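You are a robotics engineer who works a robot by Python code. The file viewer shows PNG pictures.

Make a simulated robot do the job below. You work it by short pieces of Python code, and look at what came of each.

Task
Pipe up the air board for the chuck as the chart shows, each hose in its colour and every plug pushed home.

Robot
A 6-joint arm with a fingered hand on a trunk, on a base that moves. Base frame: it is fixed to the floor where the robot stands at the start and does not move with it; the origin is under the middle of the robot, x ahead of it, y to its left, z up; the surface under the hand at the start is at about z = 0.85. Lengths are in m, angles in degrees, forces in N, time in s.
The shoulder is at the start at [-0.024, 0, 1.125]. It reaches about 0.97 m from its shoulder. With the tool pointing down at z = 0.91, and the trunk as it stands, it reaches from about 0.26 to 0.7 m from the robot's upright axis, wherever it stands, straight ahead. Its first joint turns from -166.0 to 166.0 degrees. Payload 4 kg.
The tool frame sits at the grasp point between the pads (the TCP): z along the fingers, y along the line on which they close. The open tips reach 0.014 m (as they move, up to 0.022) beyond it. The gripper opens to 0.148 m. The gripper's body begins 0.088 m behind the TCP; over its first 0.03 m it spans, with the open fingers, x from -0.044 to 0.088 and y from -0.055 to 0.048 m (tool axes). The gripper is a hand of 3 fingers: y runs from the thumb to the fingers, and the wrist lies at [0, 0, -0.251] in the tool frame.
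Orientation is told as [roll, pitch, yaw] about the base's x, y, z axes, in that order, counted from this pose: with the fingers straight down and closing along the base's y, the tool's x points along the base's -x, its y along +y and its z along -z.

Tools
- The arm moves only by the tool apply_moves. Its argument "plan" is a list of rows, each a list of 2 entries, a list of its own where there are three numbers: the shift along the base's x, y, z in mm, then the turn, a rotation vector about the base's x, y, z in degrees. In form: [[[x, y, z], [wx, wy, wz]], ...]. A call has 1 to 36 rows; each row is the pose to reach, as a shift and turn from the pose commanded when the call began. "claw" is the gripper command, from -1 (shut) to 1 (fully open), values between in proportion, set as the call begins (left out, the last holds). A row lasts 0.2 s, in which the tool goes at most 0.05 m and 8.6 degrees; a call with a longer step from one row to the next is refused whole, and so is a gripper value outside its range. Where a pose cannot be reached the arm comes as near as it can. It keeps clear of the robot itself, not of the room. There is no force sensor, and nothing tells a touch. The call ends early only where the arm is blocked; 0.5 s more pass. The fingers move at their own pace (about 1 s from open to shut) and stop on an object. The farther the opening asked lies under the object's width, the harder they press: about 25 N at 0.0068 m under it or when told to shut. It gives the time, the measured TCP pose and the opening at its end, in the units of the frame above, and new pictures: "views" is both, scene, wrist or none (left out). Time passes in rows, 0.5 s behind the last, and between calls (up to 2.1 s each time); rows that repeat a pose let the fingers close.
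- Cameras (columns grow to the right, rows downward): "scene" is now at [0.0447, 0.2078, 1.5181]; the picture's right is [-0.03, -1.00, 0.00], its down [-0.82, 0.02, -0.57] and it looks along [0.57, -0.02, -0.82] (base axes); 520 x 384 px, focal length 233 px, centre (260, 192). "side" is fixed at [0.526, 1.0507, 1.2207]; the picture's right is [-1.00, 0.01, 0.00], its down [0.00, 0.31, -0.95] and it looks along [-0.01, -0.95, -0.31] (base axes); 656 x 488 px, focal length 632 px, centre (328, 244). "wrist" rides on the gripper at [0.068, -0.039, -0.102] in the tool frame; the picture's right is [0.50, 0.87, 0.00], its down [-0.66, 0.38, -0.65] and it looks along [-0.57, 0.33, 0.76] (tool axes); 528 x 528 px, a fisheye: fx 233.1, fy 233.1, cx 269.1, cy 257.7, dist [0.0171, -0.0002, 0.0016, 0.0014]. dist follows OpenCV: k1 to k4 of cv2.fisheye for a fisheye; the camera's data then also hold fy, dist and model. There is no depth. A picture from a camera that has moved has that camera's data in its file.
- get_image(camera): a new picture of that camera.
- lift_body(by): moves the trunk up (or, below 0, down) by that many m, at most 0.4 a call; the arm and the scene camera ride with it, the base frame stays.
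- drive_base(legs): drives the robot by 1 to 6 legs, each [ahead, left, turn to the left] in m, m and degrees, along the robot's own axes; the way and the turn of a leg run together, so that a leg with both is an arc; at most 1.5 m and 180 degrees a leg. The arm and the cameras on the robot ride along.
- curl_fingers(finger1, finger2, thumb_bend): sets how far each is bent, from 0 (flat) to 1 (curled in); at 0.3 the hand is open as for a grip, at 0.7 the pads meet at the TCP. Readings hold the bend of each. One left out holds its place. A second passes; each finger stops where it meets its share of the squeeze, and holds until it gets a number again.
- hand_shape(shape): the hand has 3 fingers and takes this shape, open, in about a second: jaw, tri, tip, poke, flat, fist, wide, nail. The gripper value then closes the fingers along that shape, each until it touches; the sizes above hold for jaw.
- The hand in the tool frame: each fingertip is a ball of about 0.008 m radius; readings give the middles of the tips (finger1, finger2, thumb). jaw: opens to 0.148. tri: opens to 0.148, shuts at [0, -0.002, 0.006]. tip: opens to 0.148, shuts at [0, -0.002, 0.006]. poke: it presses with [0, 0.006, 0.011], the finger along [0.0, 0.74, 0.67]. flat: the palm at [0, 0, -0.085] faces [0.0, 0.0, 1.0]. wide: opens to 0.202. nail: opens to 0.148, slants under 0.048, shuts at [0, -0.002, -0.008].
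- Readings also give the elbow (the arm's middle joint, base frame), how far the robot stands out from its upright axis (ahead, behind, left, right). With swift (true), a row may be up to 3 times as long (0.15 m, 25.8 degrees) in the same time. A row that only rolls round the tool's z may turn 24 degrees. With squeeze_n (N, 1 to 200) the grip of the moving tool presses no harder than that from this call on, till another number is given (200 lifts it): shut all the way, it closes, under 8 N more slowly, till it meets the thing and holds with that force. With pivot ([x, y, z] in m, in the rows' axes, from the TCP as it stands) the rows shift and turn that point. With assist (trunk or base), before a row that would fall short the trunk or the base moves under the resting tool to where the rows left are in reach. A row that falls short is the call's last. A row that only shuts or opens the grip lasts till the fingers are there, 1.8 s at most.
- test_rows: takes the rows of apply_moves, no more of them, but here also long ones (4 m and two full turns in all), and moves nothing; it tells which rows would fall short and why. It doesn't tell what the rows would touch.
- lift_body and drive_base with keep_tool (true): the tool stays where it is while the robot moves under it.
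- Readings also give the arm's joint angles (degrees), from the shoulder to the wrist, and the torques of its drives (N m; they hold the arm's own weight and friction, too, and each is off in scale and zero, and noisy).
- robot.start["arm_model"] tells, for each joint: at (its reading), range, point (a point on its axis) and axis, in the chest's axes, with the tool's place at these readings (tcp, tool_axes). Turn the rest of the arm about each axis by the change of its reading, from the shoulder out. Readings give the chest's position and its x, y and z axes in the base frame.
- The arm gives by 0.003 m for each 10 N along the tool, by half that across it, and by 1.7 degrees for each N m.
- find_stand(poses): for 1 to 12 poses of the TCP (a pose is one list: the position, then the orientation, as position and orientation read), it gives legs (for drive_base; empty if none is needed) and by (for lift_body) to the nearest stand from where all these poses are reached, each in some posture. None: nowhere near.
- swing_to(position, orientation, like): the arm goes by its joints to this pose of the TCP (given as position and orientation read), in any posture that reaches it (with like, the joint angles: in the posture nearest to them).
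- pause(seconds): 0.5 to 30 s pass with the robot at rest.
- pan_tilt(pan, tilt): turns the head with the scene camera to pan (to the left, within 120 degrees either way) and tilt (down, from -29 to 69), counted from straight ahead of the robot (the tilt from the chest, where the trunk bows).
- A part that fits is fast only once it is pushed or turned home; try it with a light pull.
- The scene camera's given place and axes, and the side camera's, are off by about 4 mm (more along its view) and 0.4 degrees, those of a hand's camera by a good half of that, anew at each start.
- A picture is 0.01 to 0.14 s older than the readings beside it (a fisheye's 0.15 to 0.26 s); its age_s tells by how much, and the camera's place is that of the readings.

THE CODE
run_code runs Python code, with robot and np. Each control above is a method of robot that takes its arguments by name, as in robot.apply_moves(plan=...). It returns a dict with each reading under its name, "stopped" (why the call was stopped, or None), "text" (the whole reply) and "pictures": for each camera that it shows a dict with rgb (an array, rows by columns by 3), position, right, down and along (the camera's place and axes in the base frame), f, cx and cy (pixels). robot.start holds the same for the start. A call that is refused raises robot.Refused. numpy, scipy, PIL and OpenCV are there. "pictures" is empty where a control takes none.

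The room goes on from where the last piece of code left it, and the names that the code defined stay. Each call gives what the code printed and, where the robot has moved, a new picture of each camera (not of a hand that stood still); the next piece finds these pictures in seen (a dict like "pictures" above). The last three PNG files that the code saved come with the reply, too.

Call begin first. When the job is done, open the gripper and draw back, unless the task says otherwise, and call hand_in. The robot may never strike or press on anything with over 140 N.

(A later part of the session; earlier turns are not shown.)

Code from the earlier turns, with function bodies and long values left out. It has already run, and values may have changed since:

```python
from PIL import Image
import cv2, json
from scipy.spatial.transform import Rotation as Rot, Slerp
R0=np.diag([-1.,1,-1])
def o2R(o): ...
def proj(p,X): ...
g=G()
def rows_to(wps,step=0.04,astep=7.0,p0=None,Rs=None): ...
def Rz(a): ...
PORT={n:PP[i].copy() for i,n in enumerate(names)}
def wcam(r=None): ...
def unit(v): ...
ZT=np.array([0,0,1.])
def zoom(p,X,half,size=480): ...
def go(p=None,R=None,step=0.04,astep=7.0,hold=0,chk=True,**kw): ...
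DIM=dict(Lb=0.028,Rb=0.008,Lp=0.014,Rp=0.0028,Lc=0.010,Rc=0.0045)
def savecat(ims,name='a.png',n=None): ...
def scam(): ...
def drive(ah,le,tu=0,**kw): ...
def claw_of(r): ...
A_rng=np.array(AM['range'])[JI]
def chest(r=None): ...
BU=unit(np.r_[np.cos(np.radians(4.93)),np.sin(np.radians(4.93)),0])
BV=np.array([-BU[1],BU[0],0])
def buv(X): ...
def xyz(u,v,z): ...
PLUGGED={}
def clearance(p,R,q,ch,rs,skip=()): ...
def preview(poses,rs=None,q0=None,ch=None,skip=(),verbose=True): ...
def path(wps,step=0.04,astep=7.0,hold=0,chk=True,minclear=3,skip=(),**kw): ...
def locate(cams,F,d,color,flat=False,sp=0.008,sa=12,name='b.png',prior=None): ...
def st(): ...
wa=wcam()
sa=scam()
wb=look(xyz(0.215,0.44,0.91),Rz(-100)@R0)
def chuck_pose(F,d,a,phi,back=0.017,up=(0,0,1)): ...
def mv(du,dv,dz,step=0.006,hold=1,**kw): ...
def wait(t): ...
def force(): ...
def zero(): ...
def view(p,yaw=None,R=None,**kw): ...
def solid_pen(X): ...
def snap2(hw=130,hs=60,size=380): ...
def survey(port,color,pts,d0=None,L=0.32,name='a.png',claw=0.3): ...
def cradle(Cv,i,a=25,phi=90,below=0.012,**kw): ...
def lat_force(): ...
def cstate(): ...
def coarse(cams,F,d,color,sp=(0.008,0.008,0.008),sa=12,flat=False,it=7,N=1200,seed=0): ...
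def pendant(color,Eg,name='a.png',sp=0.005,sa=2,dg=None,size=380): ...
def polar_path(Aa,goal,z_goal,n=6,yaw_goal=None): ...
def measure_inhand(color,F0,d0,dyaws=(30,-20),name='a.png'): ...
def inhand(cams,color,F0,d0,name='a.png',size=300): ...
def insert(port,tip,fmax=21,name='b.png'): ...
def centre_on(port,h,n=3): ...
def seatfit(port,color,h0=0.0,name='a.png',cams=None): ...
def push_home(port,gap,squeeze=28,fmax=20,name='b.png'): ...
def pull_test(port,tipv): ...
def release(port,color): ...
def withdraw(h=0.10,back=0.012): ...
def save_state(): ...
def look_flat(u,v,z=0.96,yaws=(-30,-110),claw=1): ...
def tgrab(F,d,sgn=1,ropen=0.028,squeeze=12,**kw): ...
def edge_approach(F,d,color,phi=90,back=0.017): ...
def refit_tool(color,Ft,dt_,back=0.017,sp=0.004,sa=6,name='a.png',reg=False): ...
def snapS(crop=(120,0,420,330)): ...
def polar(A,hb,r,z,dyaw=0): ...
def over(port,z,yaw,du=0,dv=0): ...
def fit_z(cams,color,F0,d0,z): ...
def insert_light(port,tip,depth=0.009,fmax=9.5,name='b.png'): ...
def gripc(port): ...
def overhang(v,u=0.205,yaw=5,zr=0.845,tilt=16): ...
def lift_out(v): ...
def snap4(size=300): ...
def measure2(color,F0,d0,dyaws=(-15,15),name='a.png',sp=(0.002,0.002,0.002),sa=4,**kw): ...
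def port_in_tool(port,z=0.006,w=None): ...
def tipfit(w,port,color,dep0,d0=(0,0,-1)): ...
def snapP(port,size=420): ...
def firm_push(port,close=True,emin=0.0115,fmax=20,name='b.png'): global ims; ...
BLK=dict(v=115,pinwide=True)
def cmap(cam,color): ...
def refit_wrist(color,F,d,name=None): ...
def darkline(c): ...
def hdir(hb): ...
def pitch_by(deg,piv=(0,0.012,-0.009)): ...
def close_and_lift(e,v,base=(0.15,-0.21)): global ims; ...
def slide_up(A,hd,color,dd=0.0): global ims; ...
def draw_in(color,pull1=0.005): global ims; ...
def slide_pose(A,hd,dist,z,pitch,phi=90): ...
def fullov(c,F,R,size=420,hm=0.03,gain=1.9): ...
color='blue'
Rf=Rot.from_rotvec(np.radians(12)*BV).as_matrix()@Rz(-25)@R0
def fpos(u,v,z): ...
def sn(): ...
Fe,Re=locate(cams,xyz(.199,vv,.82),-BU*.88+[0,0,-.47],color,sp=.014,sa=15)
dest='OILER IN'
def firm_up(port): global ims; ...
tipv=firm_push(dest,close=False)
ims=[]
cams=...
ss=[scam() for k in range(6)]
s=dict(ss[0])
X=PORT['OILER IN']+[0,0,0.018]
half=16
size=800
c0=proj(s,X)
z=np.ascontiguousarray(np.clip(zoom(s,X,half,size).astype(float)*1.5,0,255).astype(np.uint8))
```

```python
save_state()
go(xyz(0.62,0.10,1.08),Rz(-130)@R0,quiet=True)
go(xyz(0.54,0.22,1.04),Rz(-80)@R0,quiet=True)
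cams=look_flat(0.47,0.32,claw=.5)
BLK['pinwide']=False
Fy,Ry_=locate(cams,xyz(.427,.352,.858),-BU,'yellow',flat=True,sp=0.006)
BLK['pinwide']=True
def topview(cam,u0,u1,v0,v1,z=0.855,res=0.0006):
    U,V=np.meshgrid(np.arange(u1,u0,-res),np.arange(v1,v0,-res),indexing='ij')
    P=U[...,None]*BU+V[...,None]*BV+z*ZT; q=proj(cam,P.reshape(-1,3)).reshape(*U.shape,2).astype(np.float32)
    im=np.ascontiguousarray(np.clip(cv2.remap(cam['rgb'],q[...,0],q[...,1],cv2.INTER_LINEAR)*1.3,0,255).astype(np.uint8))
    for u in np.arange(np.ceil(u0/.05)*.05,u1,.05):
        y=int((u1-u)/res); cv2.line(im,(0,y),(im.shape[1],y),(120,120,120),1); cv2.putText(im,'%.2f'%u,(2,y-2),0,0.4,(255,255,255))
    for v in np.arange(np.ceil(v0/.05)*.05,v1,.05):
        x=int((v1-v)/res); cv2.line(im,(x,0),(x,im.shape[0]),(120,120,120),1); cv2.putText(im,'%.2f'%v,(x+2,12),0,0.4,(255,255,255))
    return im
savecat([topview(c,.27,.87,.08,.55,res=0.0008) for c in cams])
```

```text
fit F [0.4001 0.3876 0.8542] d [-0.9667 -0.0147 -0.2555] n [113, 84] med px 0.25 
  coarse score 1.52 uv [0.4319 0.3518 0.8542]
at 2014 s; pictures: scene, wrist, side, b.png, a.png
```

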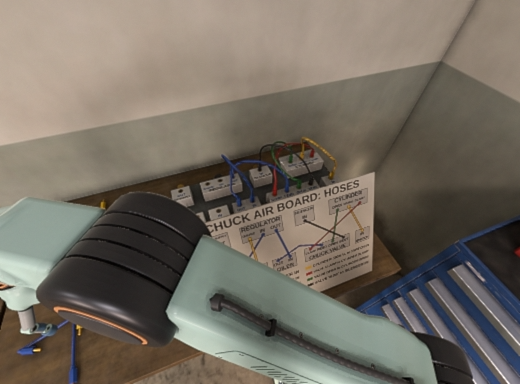

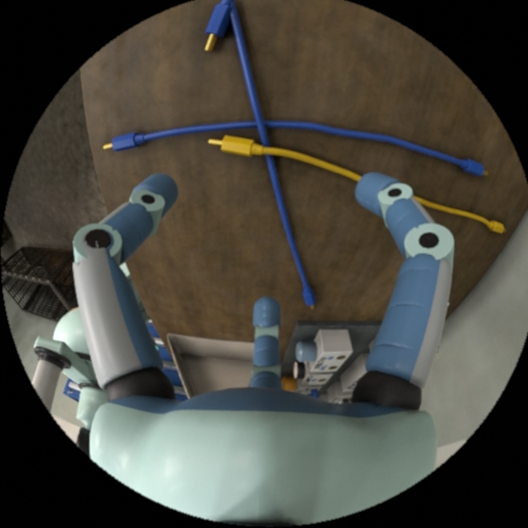

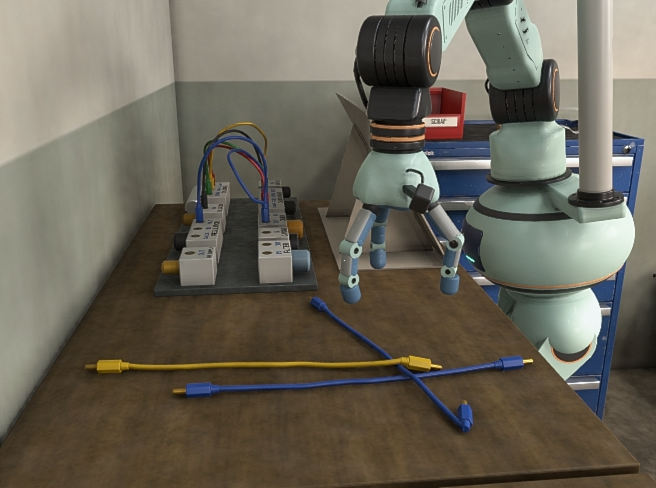

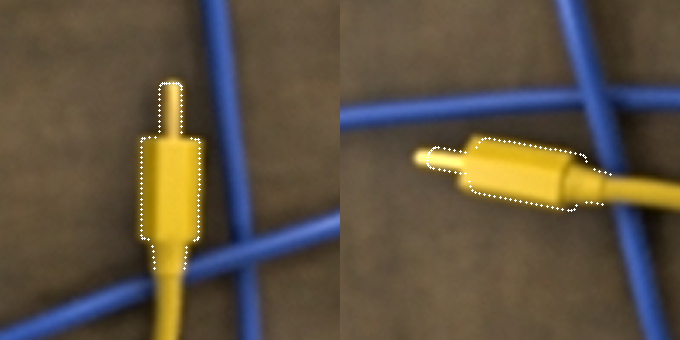

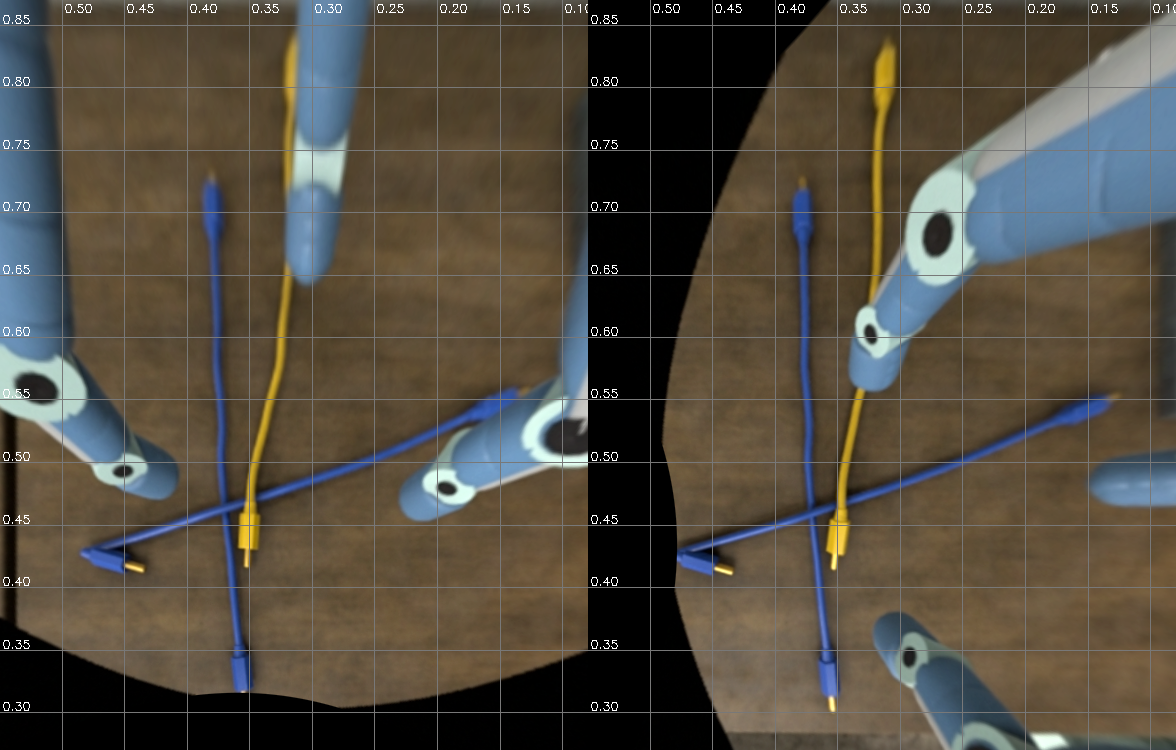

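```python
t2=np.array(g.last['fingertips'][1]); ims=[]
def sn():
    w=wcam(); s=scam(); X=xyz(.43,.37,.858); ims.append(np.vstack([np.clip(zoom(w,X,90,330)*1.6,0,255).astype(np.uint8),zoom(s,X,65,330)]))
go(fpos(.395,.338,.92),Rf,quiet=True); go(fpos(.395,.338,.872),Rf,step=0.012,hold=1,quiet=True)
zero(); go(fpos(.395,.338,.8605),Rf,step=0.004,hold=2,quiet=True,chk=False); sn(); print(force(),buv(np.array(g.last['position'])+o2R(g.last['orientation'])@t2))
go(fpos(.398,.384,.8605),Rf,step=0.006,hold=1,quiet=True,chk=False); sn(); print(force())
go(fpos(.398,.378,.91),Rf,step=0.012,hold=1,quiet=True,chk=False); sn()
savecat(ims)
```

```text
0.0678018803749257 [0.3953 0.3397 0.8598]
-2.389097084205918
at 2023 s; pictures: scene, wrist, side, a.png
```

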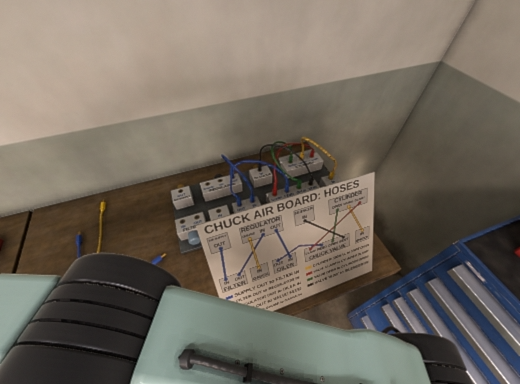

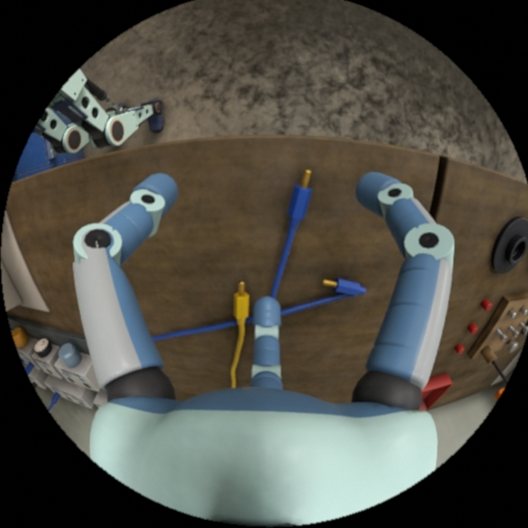

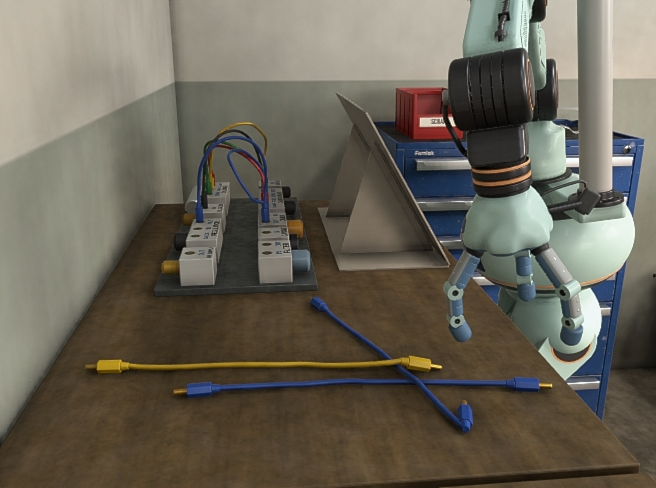

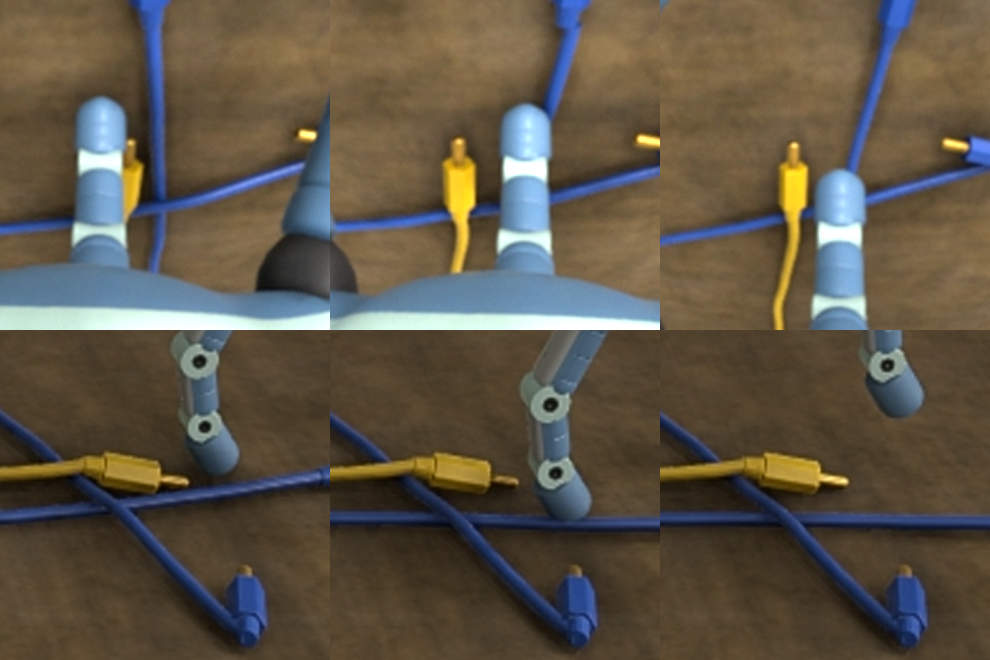

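```python
cams=[view(xyz(.44,.33,.96),-30),view(xyz(.44,.33,.96),-110)]
BLK['pinwide']=False
Fy,Ry_=locate(cams,xyz(.428,.352,.858),-BU,'yellow',flat=True,sp=0.005)
BLK['pinwide']=True
dY=unit(Ry_[:,0]*[1,1,0]); print(buv(dY))
go(xyz(.44,.34,.95),Rz(-170)@R0,claw=claw_of(.023),quiet=True); go(hold=2,chk=False,quiet=True)
tgrab(Fy+0.002*dY,dY,sgn=-1,ropen=.023)
ims=[]; snap2(110,70,400); savecat(ims)
```

```text
fit F [0.3992 0.3878 0.8517] d [-0.9538 -0.0325 -0.2987] n [110, 102] med px 0.41 
  coarse score 1.63 uv [0.4311 0.3521 0.8517]
[-0.9987  0.0519 -0.    ]
tips(tool) [[6.0, 7.8, 4.4], [-6.5, 6.0, 2.6], [-0.4, -14.7, 4.9]] open 0.0151 tq [-2.66, -25.13, 0.21, -6.06, 0.1, -0.02, 0.03]
tips(tool) [[6.0, 7.8, 4.4], [-5.9, 5.9, 3.3], [0.0, -14.6, 6.4]] open 0.0133 tq [-2.7, -25.26, 0.27, -6.69, 0.13, 0.1, 0.0]
at 2035 s; pictures: scene, wrist, side, b.png, a.png
```

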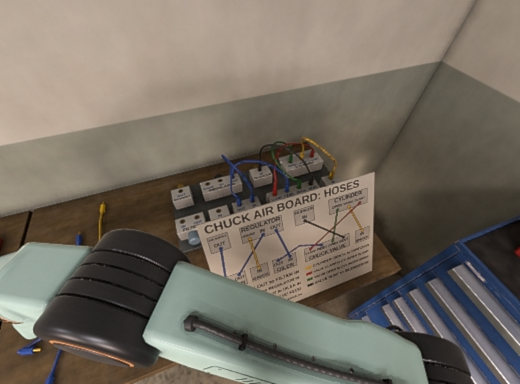

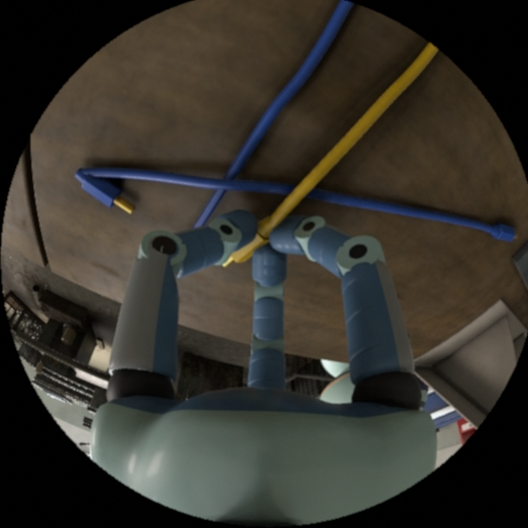

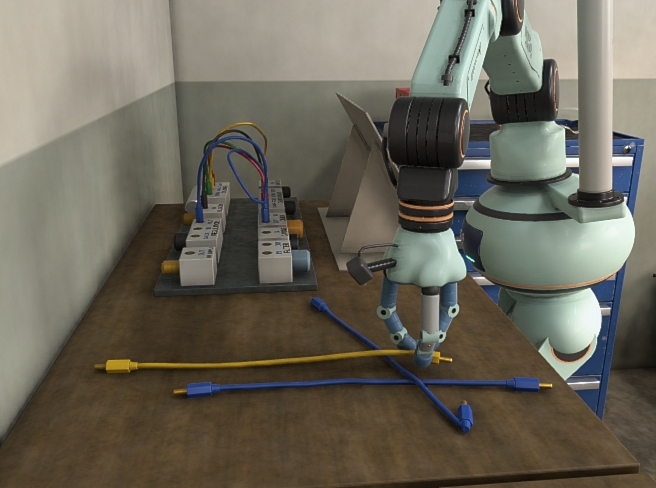

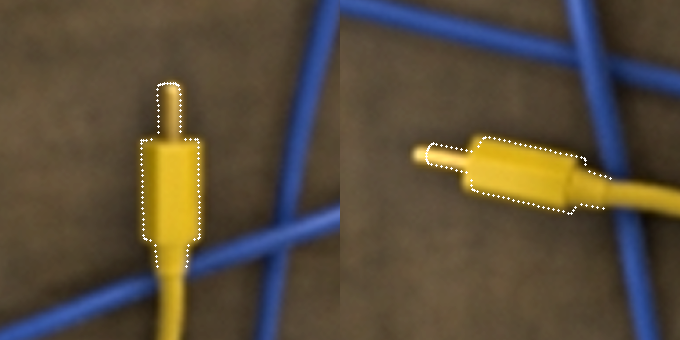

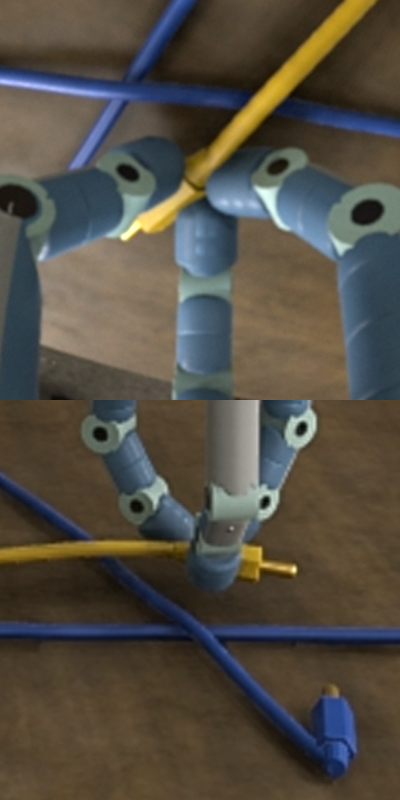

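```python
ims=[]
path([(xyz(.44,.33,.885),Rz(-170)@R0),(xyz(.48,.26,.885),Rz(-145)@R0),(xyz(.54,.225,.885),Rz(-125)@R0)],step=0.012,astep=4,quiet=True); st(); snap2(200,190,420)
go(xyz(.585,.225,.882),Rz(-120)@R0,step=0.01,quiet=True); st(); snap2(200,190,420)
savecat(ims)
```

```text
tips(tool) [[6.0, 7.8, 4.4], [-5.9, 5.9, 3.3], [0.0, -14.6, 6.4]] open 0.0131 tq [-2.17, -24.19, 0.59, -6.05, 0.02, -0.04, 0.09]
tips(tool) [[6.0, 7.8, 4.4], [-5.9, 5.9, 3.3], [0.0, -14.6, 6.4]] open 0.0131 tq [-2.34, -25.94, 0.44, -6.16, 0.05, -0.09, 0.08]
at 2040 s; pictures: scene, wrist, side, a.png
```

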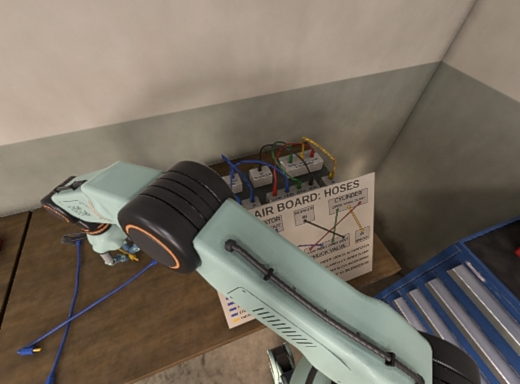

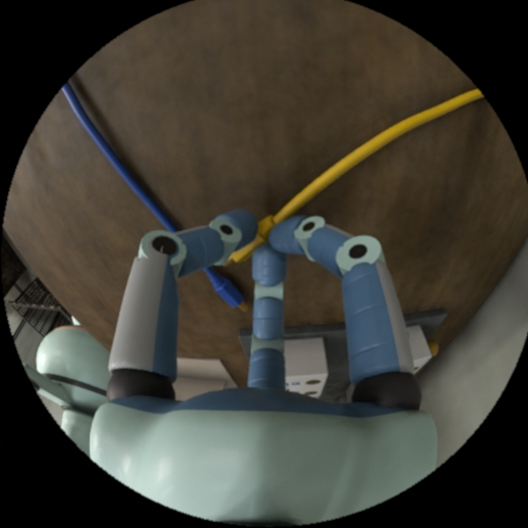

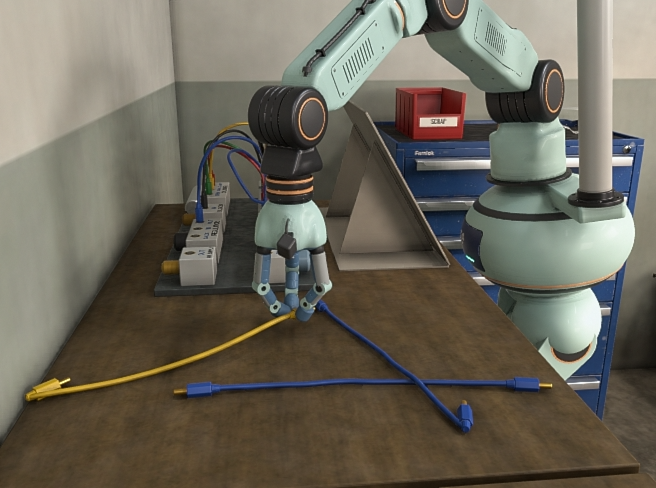

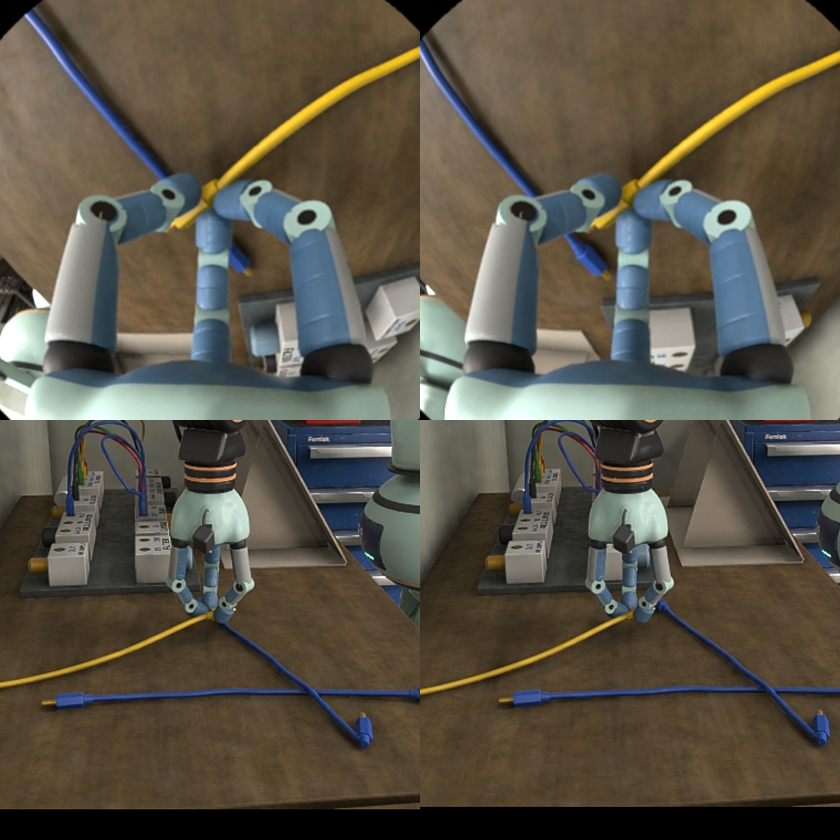

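```python
go(xyz(.583,.228,.8665),None,step=0.005,hold=1,quiet=True,chk=False)
go(hold=3,claw=claw_of(.026),quiet=True,chk=False)
mv(0,0,60,step=0.015,chk=False)
cams=[view(xyz(.55,.17,.97),-110,claw=.5),view(xyz(.54,.19,.97),-30)]
color='blue'
Fp,Rp=locate(cams,xyz(.549,.143,.858),unit(0.33*BU-0.94*BV),'blue',flat=True,sp=0.008)
print(buv(Rp[:,0]))
savecat([topview(c,.27,.87,.05,.52,res=0.0008) for c in cams])
```

```text
fit F [0.5349 0.1919 0.8565] d [ 0.4705 -0.8824  0.0026] n [97, 106] med px 0.26 
  coarse score 1.73 uv [0.5494 0.1452 0.8565]
[ 0.3929 -0.9196  0.0026]
at 2048 s; pictures: scene, wrist, side, b.png, a.png
```

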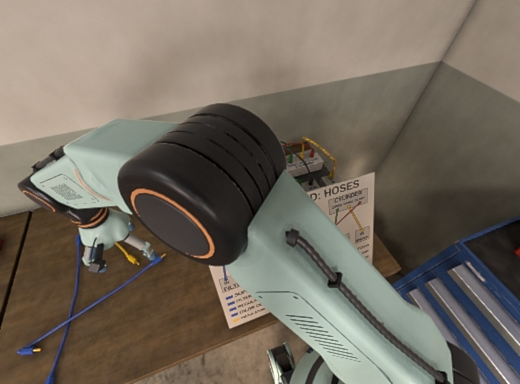

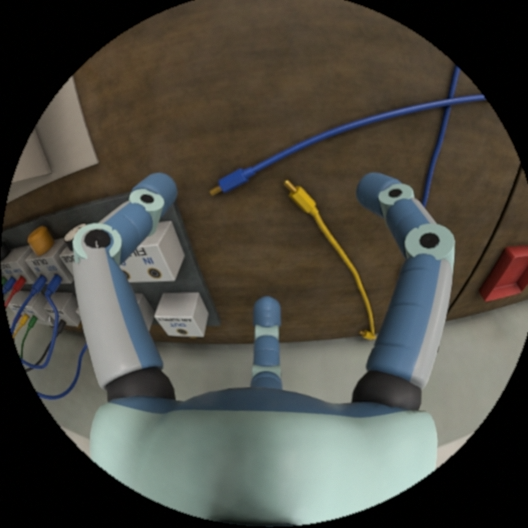

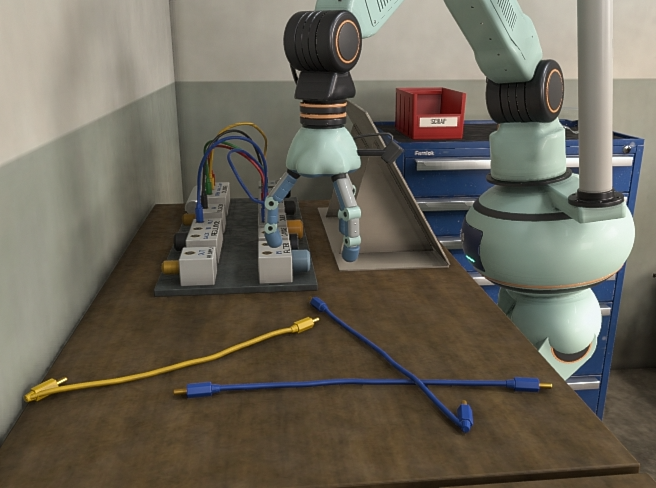

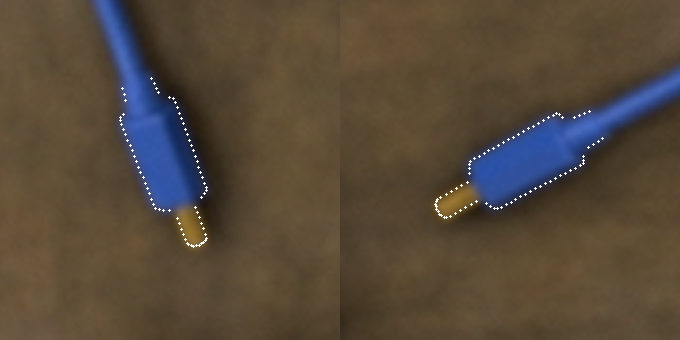

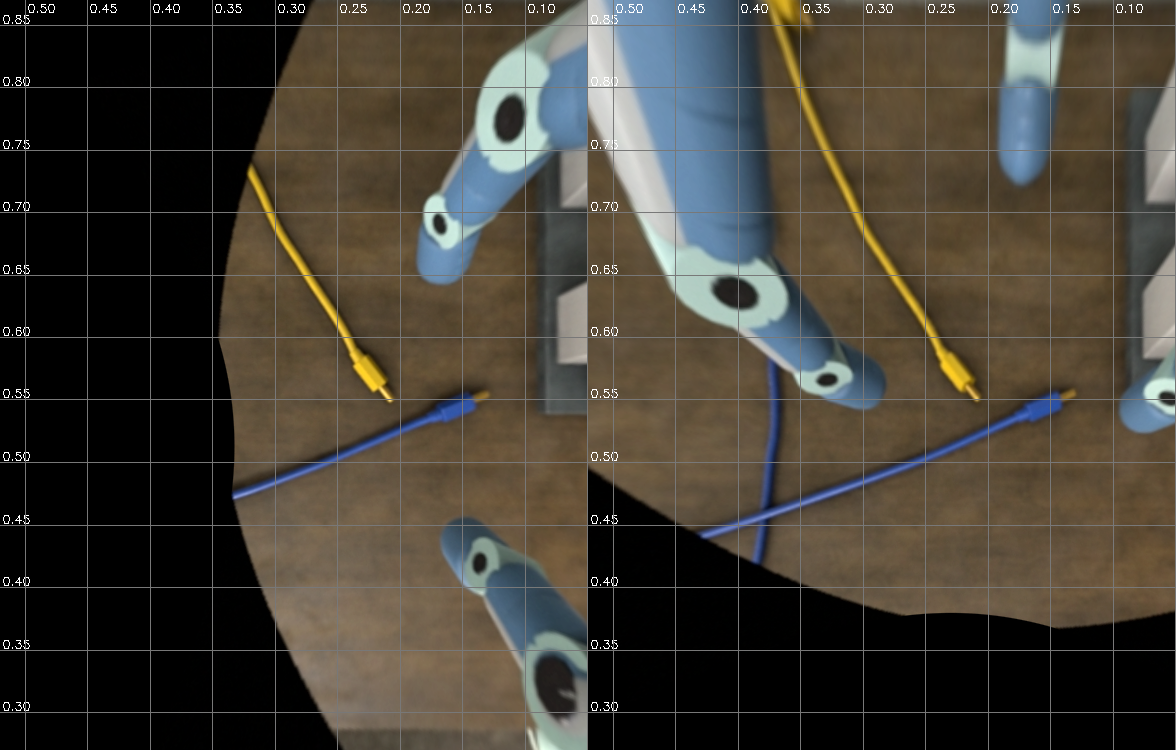

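```python
go(xyz(.54,.17,.95),Rz(-55)@R0,claw=claw_of(.026),quiet=True); go(hold=2,chk=False,quiet=True)
tgrab(Fp,Rp[:,0],sgn=-1,ropen=.026)
ims=[]
path([(xyz(.50,.125,.878),Rz(-75)@R0),(xyz(.42,.115,.878),Rz(-98)@R0)],step=0.012,astep=4,quiet=True); st(); snap2(200,190,420)
b=np.array(g.last['robot x, y, heading'])
drive(0.06-b[0],-0.30-b[1],keep_tool=True); st()
go(xyz(.32,.125,.878),Rz(-120)@R0,step=0.012,astep=4,quiet=True); st(); snap2(200,190,420)
savecat(ims)
```

```text
tips(tool) [[10.9, 8.8, 4.0], [-8.8, 7.0, 4.0], [0.3, -13.6, 5.7]] open 0.0142 tq [-1.49, -22.51, 0.34, -5.07, 0.03, 0.07, -0.03]
tips(tool) [[10.0, 8.7, 3.8], [-7.3, 7.3, 4.2], [0.8, -15.3, 5.7]] open 0.0134 tq [-1.75, -23.12, 0.5, -5.97, 0.1, 0.17, 0.05]
tips(tool) [[9.3, 7.3, 4.0], [-8.6, 6.4, 3.3], [0.0, -14.2, 6.0]] open 0.013 tq [-1.54, -18.6, 0.26, -4.46, 0.19, 0.14, -0.02]
base [0.0584, -0.2998, 0.0] chest [0.0046, -0.2982, 1.1288] tcp [0.4066, 0.1542, 0.8792] None
tips(tool) [[9.3, 7.3, 4.0], [-9.2, 5.5, 4.2], [0.0, -14.2, 6.0]] open 0.0135 tq [-1.82, -23.22, 0.45, -5.58, 0.11, -0.04, 0.05]
tips(tool) [[9.3, 7.3, 4.0], [-9.2, 5.5, 4.2], [0.0, -14.2, 6.0]] open 0.0135 tq [-2.1, -20.32, 0.38, -5.57, 0.13, 0.09, 0.06]
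at 2064 s; pictures: scene, wrist, side, a.png
```

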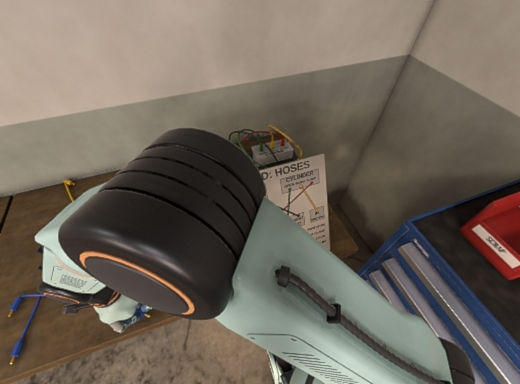

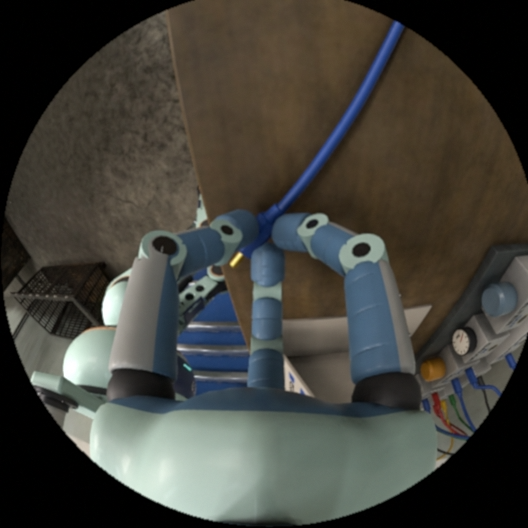

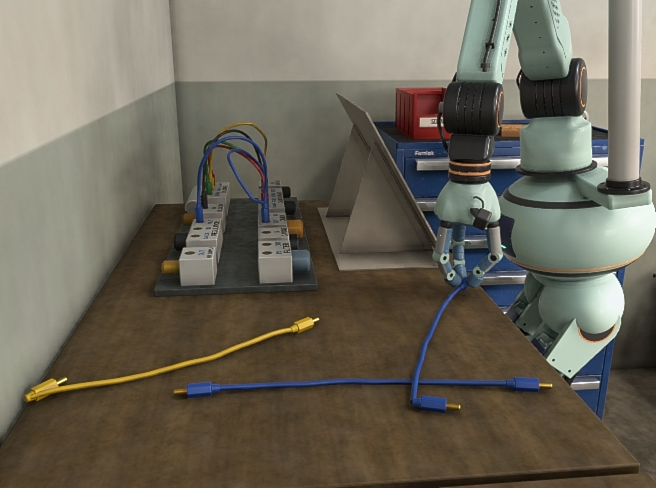

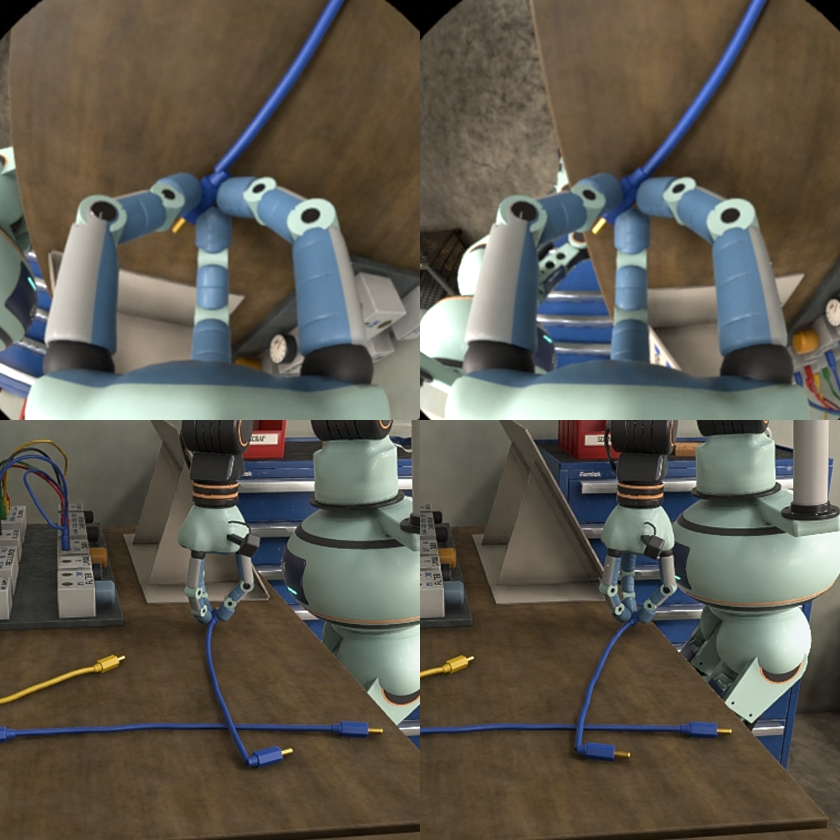

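```python
ims=[]
def sn():
    s=scam(); ims.append(np.array(Image.fromarray(s['rgb']).crop((330,230,630,460)).resize((600,460),Image.LANCZOS)))
go(xyz(.25,.10,.88),Rz(-125)@R0,step=0.008,astep=4,quiet=True); st(); sn()
go(xyz(.205,.09,.885),Rz(-130)@R0,step=0.008,astep=4,quiet=True); st(); sn()
savecat(ims)
```

```text
tips(tool) [[9.3, 7.3, 4.0], [-9.2, 5.5, 4.2], [0.0, -14.2, 6.0]] open 0.0136 tq [-1.76, -18.68, 0.43, -4.79, 0.18, 0.06, -0.03]
tips(tool) [[9.3, 7.3, 4.0], [-9.2, 5.5, 4.2], [0.0, -14.2, 6.0]] open 0.0136 tq [-1.22, -17.12, 0.5, -4.03, 0.17, 0.0, -0.01]
at 2068 s; pictures: scene, wrist, side, a.png
```

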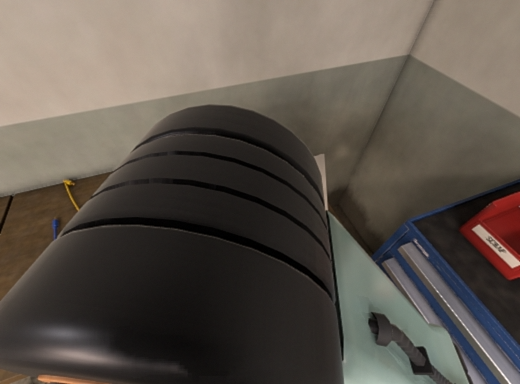

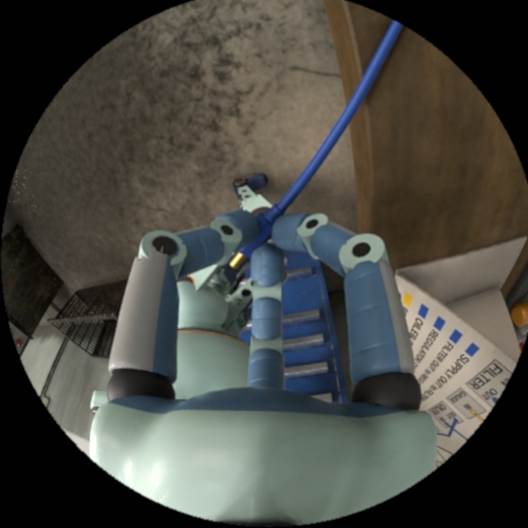

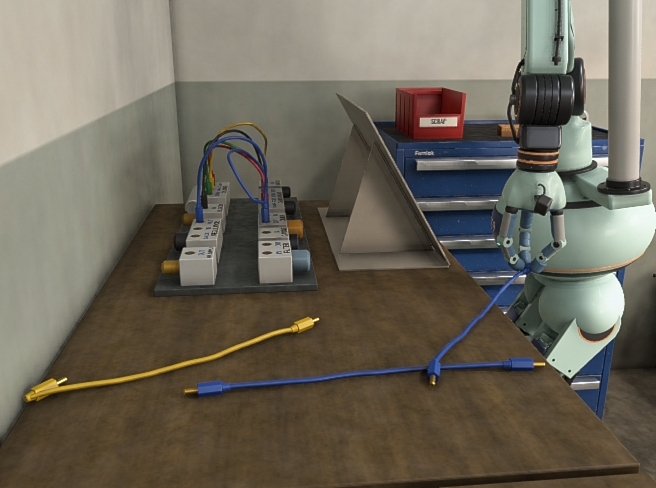

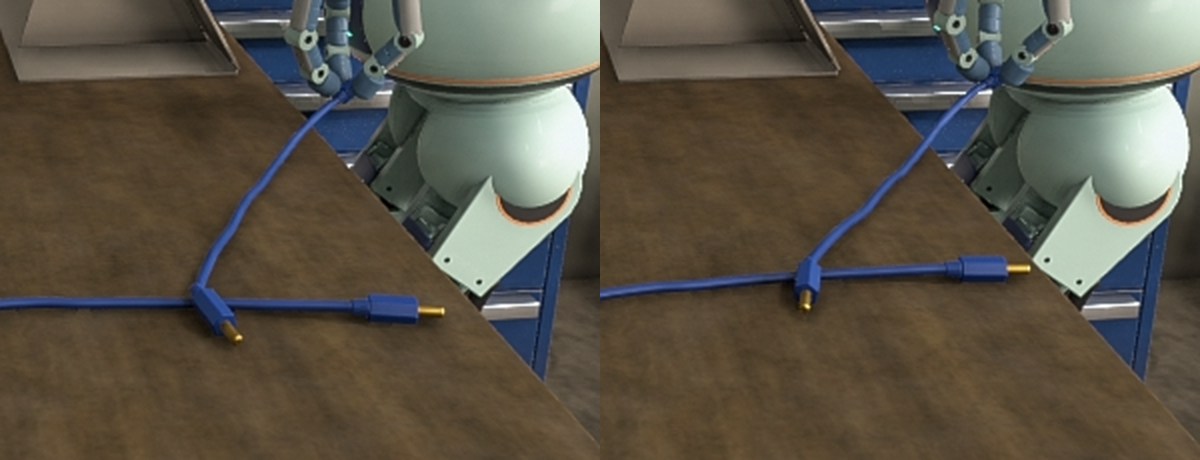

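```python
ims=[]
go(xyz(.205,.14,.875),Rz(-145)@R0,step=0.008,astep=3,quiet=True); st(); sn()
go(xyz(.208,.19,.87),Rz(-158)@R0,step=0.008,astep=3,quiet=True); st(); sn()
savecat(ims)
w=wcam(); s=scam()
savecat([topview(c,.15,.65,.05,.52,res=0.0008) for c in (w,s)],'b.png')
```

```text
tips(tool) [[9.3, 7.3, 4.0], [-9.2, 5.5, 4.2], [0.0, -14.2, 6.0]] open 0.0136 tq [-2.06, -19.63, 0.18, -4.49, 0.05, -0.06, 0.05]
tips(tool) [[9.3, 7.3, 4.0], [-9.2, 5.5, 4.2], [0.0, -14.2, 6.0]] open 0.0136 tq [-2.09, -21.52, 0.28, -4.81, 0.04, -0.11, -0.01]
at 2072 s; pictures: scene, wrist, side, a.png, b.png
```

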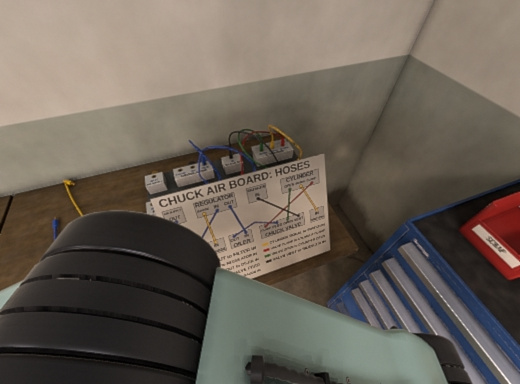

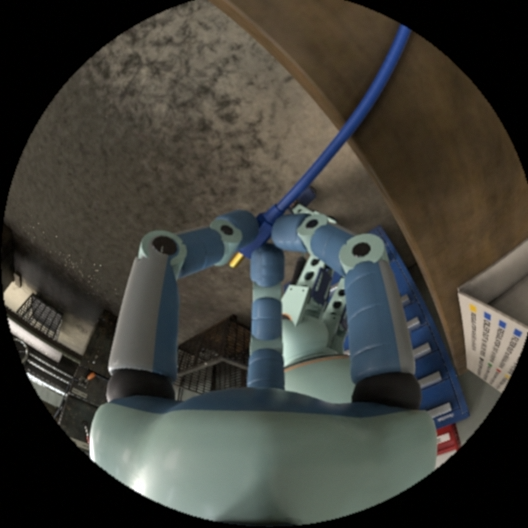

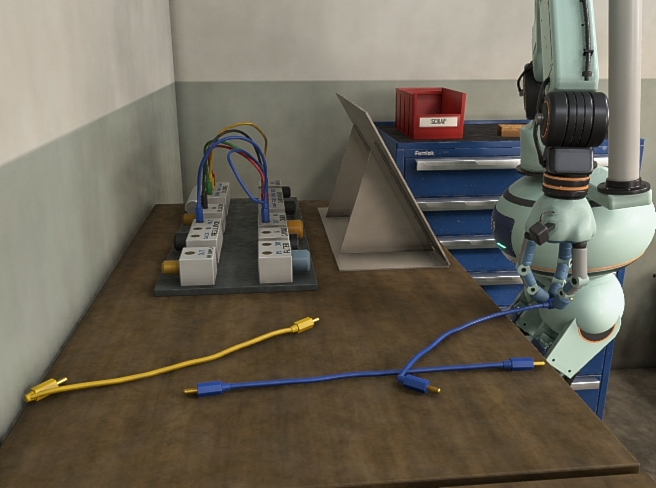

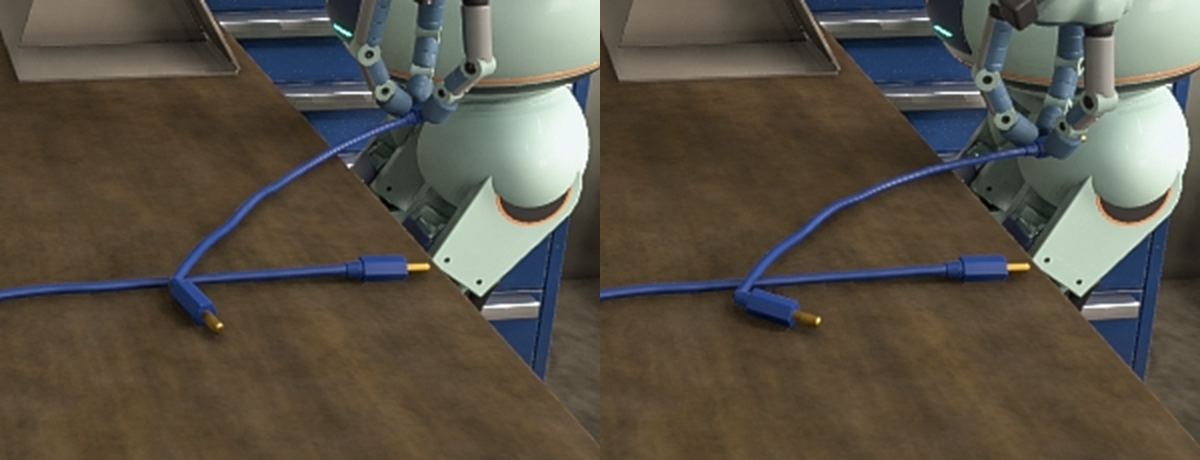

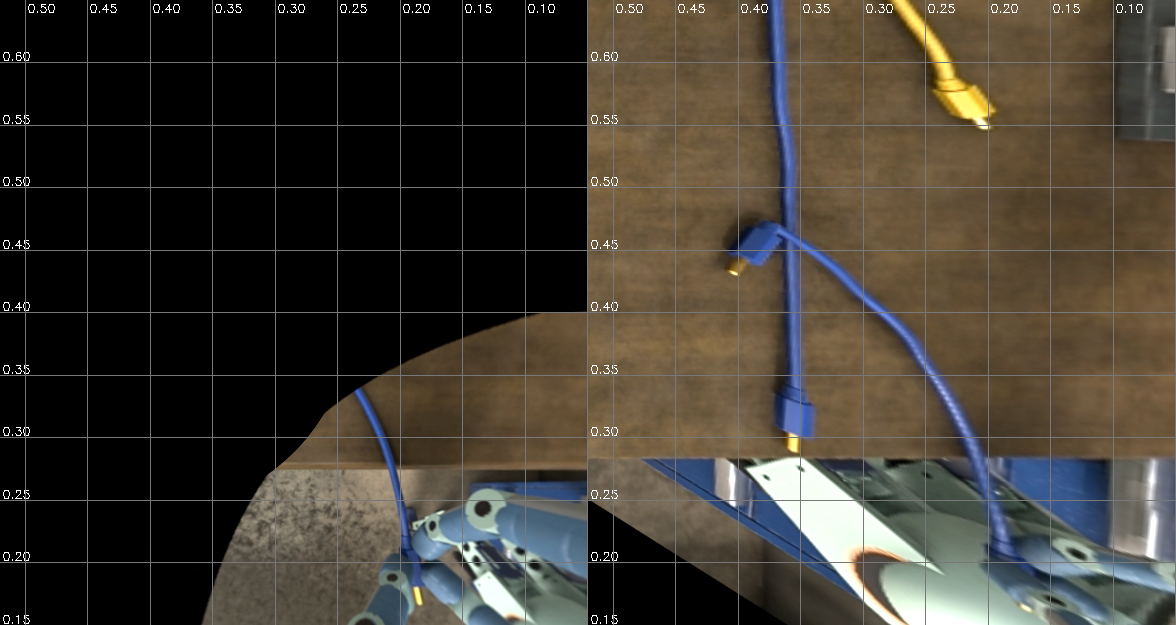

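```python
hh=hdir(-150); axh=np.cross(ZT,hh)
go(xyz(.208,.185,.866),Rz(-146)@R0,step=0.006,astep=3,quiet=True)
go(xyz(.210,.185,.843),Rot.from_rotvec(axh*np.radians(18)).as_matrix()@Rz(-146)@R0,step=0.008,astep=4,hold=1,quiet=True); print(buv(g.R@[-1,0,0]))
go(hold=4,claw=claw_of(0.04),chk=False,quiet=True)
go(xyz(.218,.185,.91),Rz(-146)@R0,step=0.02,hold=1,claw=0.3,quiet=True); wait(1)
wa=wcam(); go(xyz(.218,.195,.90),Rz(-70)@R0,hold=2,quiet=True); wb=wcam(); go(xyz(.218,.185,.905),Rz(10)@R0,hold=2,quiet=True); wc=wcam(); sa=scam()
cams=[wa,wb,wc,sa]
Fe,Re=locate(cams,xyz(.203,.178,.812),hh*.8+[0,0,-.6],color,sp=.018,sa=18); print(buv(Re[:,0]))
```

```text
would fall short: row 5 (row 5: joint 6 at its end (1 is at the shoulder); short by 0.005 m and 4.0 degrees; another posture of the arm reaches the last pose; with assist the robot looks for a place from which the rows are in reach)
fingertips at the last pose, as now bent (base frame): [[0.205, 0.202, 0.843], [0.19, 0.193, 0.838], [0.187, 0.215, 0.839]]
Traceback (most recent call last):
  File "code268", line 3, in <module>
    go(xyz(.210,.185,.843),Rot.from_rotvec(axh*np.radians(18)).as_matrix()@Rz(-146)@R0,step=0.008,astep=4,hold=1,quiet=True); print(buv(g.R@[-1,0,0]))
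    ~~^^^^^^^^^^^^^^^^^^^^^^^^^^^^^^^^^^^^^^^^^^^^^^^^^^^^^^^^^^^^^^^^^^^^^^^^^^^^^^^^^^^^^^^^^^^^^^^^^^^^^^^^^^^^^^^^^^^^^^
  File "code19", line 9, in go
    return path([(p,R)],step,astep,hold,chk,**kw)
  File "code25", line 61, in path
    if not ok: print(t); raise RuntimeError('out of reach')
                         ^^^^^^^^^^^^^^^^^^^^^^^^^^^^^^^^^^
RuntimeError: out of reach
at 2073 s; pictures: scene, wrist, side
```

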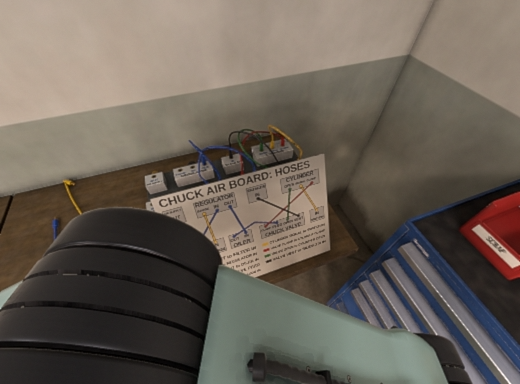

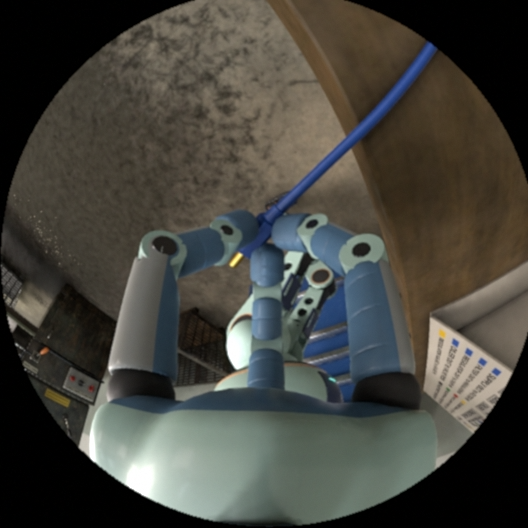

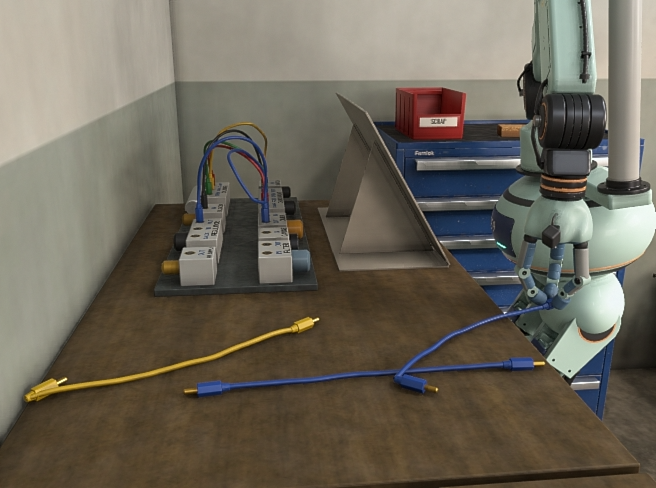

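```python
print(g.last['joint angles'], A_rng.tolist())
ch0=chest(); print(ch0)
Fg=xyz(.203,.178,.812); dg=unit(hh*.8+[0,0,-.6])
for a in (22,28):
    pg,Rg=chuck_pose(Fg,dg,a,90); print(a,clearance(pg,Rg,None,None,[0.021]*3)[0],np.degrees(np.arcsin(-Rg[2,2])))
pg,Rg=chuck_pose(Fg,dg,28,90)
for dx,dy,dz in [(0,0,0),(0,0.06,0),(0,0.1,0),(0.05,0,0),(0.05,.06,0),(0,0,0.08),(0,0.06,.08),(0,-0.08,0),(0.05,-0.08,0)]:
    ch=(ch0[0]+[dx,dy,dz],)+tuple(ch0[1:]); print(dx,dy,dz,end=' '); preview(rows_to([(g.p+[0,0,.05],Rz(-60)@R0),(pg,Rg)],.04,7),[.021]*3,ch=ch)
```

```text
[-72.8, 41.1, 0.0, 99.4, -12.3, 37.9, 138.6] [[-164.0, 164.0], [-84.0, 118.0], [2.0, 147.0], [-164.0, 164.0], [-115.0, 115.0], [-172.0, 172.0]]
(array([ 0.0039, -0.2986,  1.1291]), array([[ 0.9911,  0.0005,  0.1329],
       [-0.0005,  1.    , -0.0001],
       [-0.1329,  0.    ,  0.9911]]))
22 (-3.7, 'table', 'f2') 58.86989764584402
28 (-1.5, 'table', 'f2') 64.86989764584402
0 0 0 preview: margin (40.8, 6) ikerr 0.0001 q end [-65.  58.  74.   6.  67.  28.] [(-1.5, 'table', 'f2', 16), (158.2, 'chart', 'f2', 16), (272.5, 'board', 'palm', 16)]
0 0.06 0 preview: margin (35.4, 3) ikerr 0.0001 q end [-63.  51.  89.   6.  59.  25.] [(-1.5, 'table', 'f2', 16), (158.2, 'chart', 'f2', 16), (272.5, 'board', 'palm', 16)]
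0 0.1 0 preview: margin (27.8, 3) ikerr 0.0001 q end [-61.  48.  97.   5.  54.  23.] [(-1.5, 'table', 'f2', 16), (158.2, 'chart', 'f2', 16), (272.5, 'board', 'palm', 16)]
0.05 0 0 preview: margin (34.6, 6) ikerr 0.0001 q end [-69.  56.  79.   8.  63.  31.] [(-1.5, 'table', 'f2', 16), (158.2, 'chart', 'f2', 16), (272.5, 'board', 'palm', 16)]
0.05 0.06 0 preview: margin (32.4, 3) ikerr 0.0001 q end [-67.  50.  94.   8.  55.  28.] [(-1.5, 'table', 'f2', 16), (158.2, 'chart', 'f2', 16), (272.5, 'board', 'palm', 16)]
0 0 0.08 preview: margin (38.8, 6) ikerr 0.0001 q end [-64.  67.  69.   6.  62.  26.] [(-1.5, 'table', 'f2', 16), (158.2, 'chart', 'f2', 16), (272.5, 'board', 'palm', 16)]
0 0.06 0.08 preview: margin (35.7, 3) ikerr 0.0001 q end [-62.  61.  85.   6.  53.  23.] [(-1.5, 'table', 'f2', 16), (158.2, 'chart', 'f2', 16), (272.5, 'board', 'palm', 16)]
0 -0.08 0 preview: margin (32.4, 3) ikerr 0.0001 q end [-68.  72.  44.   7.  82.  32.] [(-1.5, 'table', 'f2', 16), (155.8, 'chart', 'forearm', 16), (272.5, 'board', 'palm', 16)]
0.05 -0.08 0 preview: margin (36.1, 6) ikerr 0.0001 q end [-72.  68.  53.   8.  77.  35.] [(-1.5, 'table', 'f2', 16), (151.5, 'chart', 'forearm', 16), (272.5, 'board', 'palm', 16)]
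at 2073 s; pictures: none, as the robot has not moved
```

```python
go(xyz(.205,.183,.842),Rot.from_rotvec(axh*np.radians(9)).as_matrix()@Rz(-144)@R0,step=0.006,astep=3,hold=1,quiet=True); print(buv(g.R@[-1,0,0]))
go(hold=4,claw=claw_of(0.04),chk=False,quiet=True)
go(xyz(.215,.185,.91),Rz(-140)@R0,step=0.02,hold=1,claw=0.3,quiet=True); wait(1)
wa=wcam(); go(xyz(.215,.195,.90),Rz(-70)@R0,hold=2,quiet=True); wb=wcam(); go(xyz(.215,.185,.905),Rz(10)@R0,hold=2,quiet=True); wc=wcam(); sa=scam()
cams=[wa,wb,wc,sa]
Fe,Re=locate(cams,xyz(.200,.176,.812),hh*.8+[0,0,-.6],color,sp=.018,sa=18); print(buv(Re[:,0]))
```

```text
[-0.8459 -0.5099 -0.1564]
fit F [0.1946 0.1914 0.7853] d [-0.5044 -0.472  -0.7231] n [52, 79, 95, 30] med px 0.36 
  coarse score 1.29 uv [0.2103 0.1739 0.7853]
[-0.543  -0.4269 -0.7231]
at 2085 s; pictures: scene, wrist, side, b.png
```

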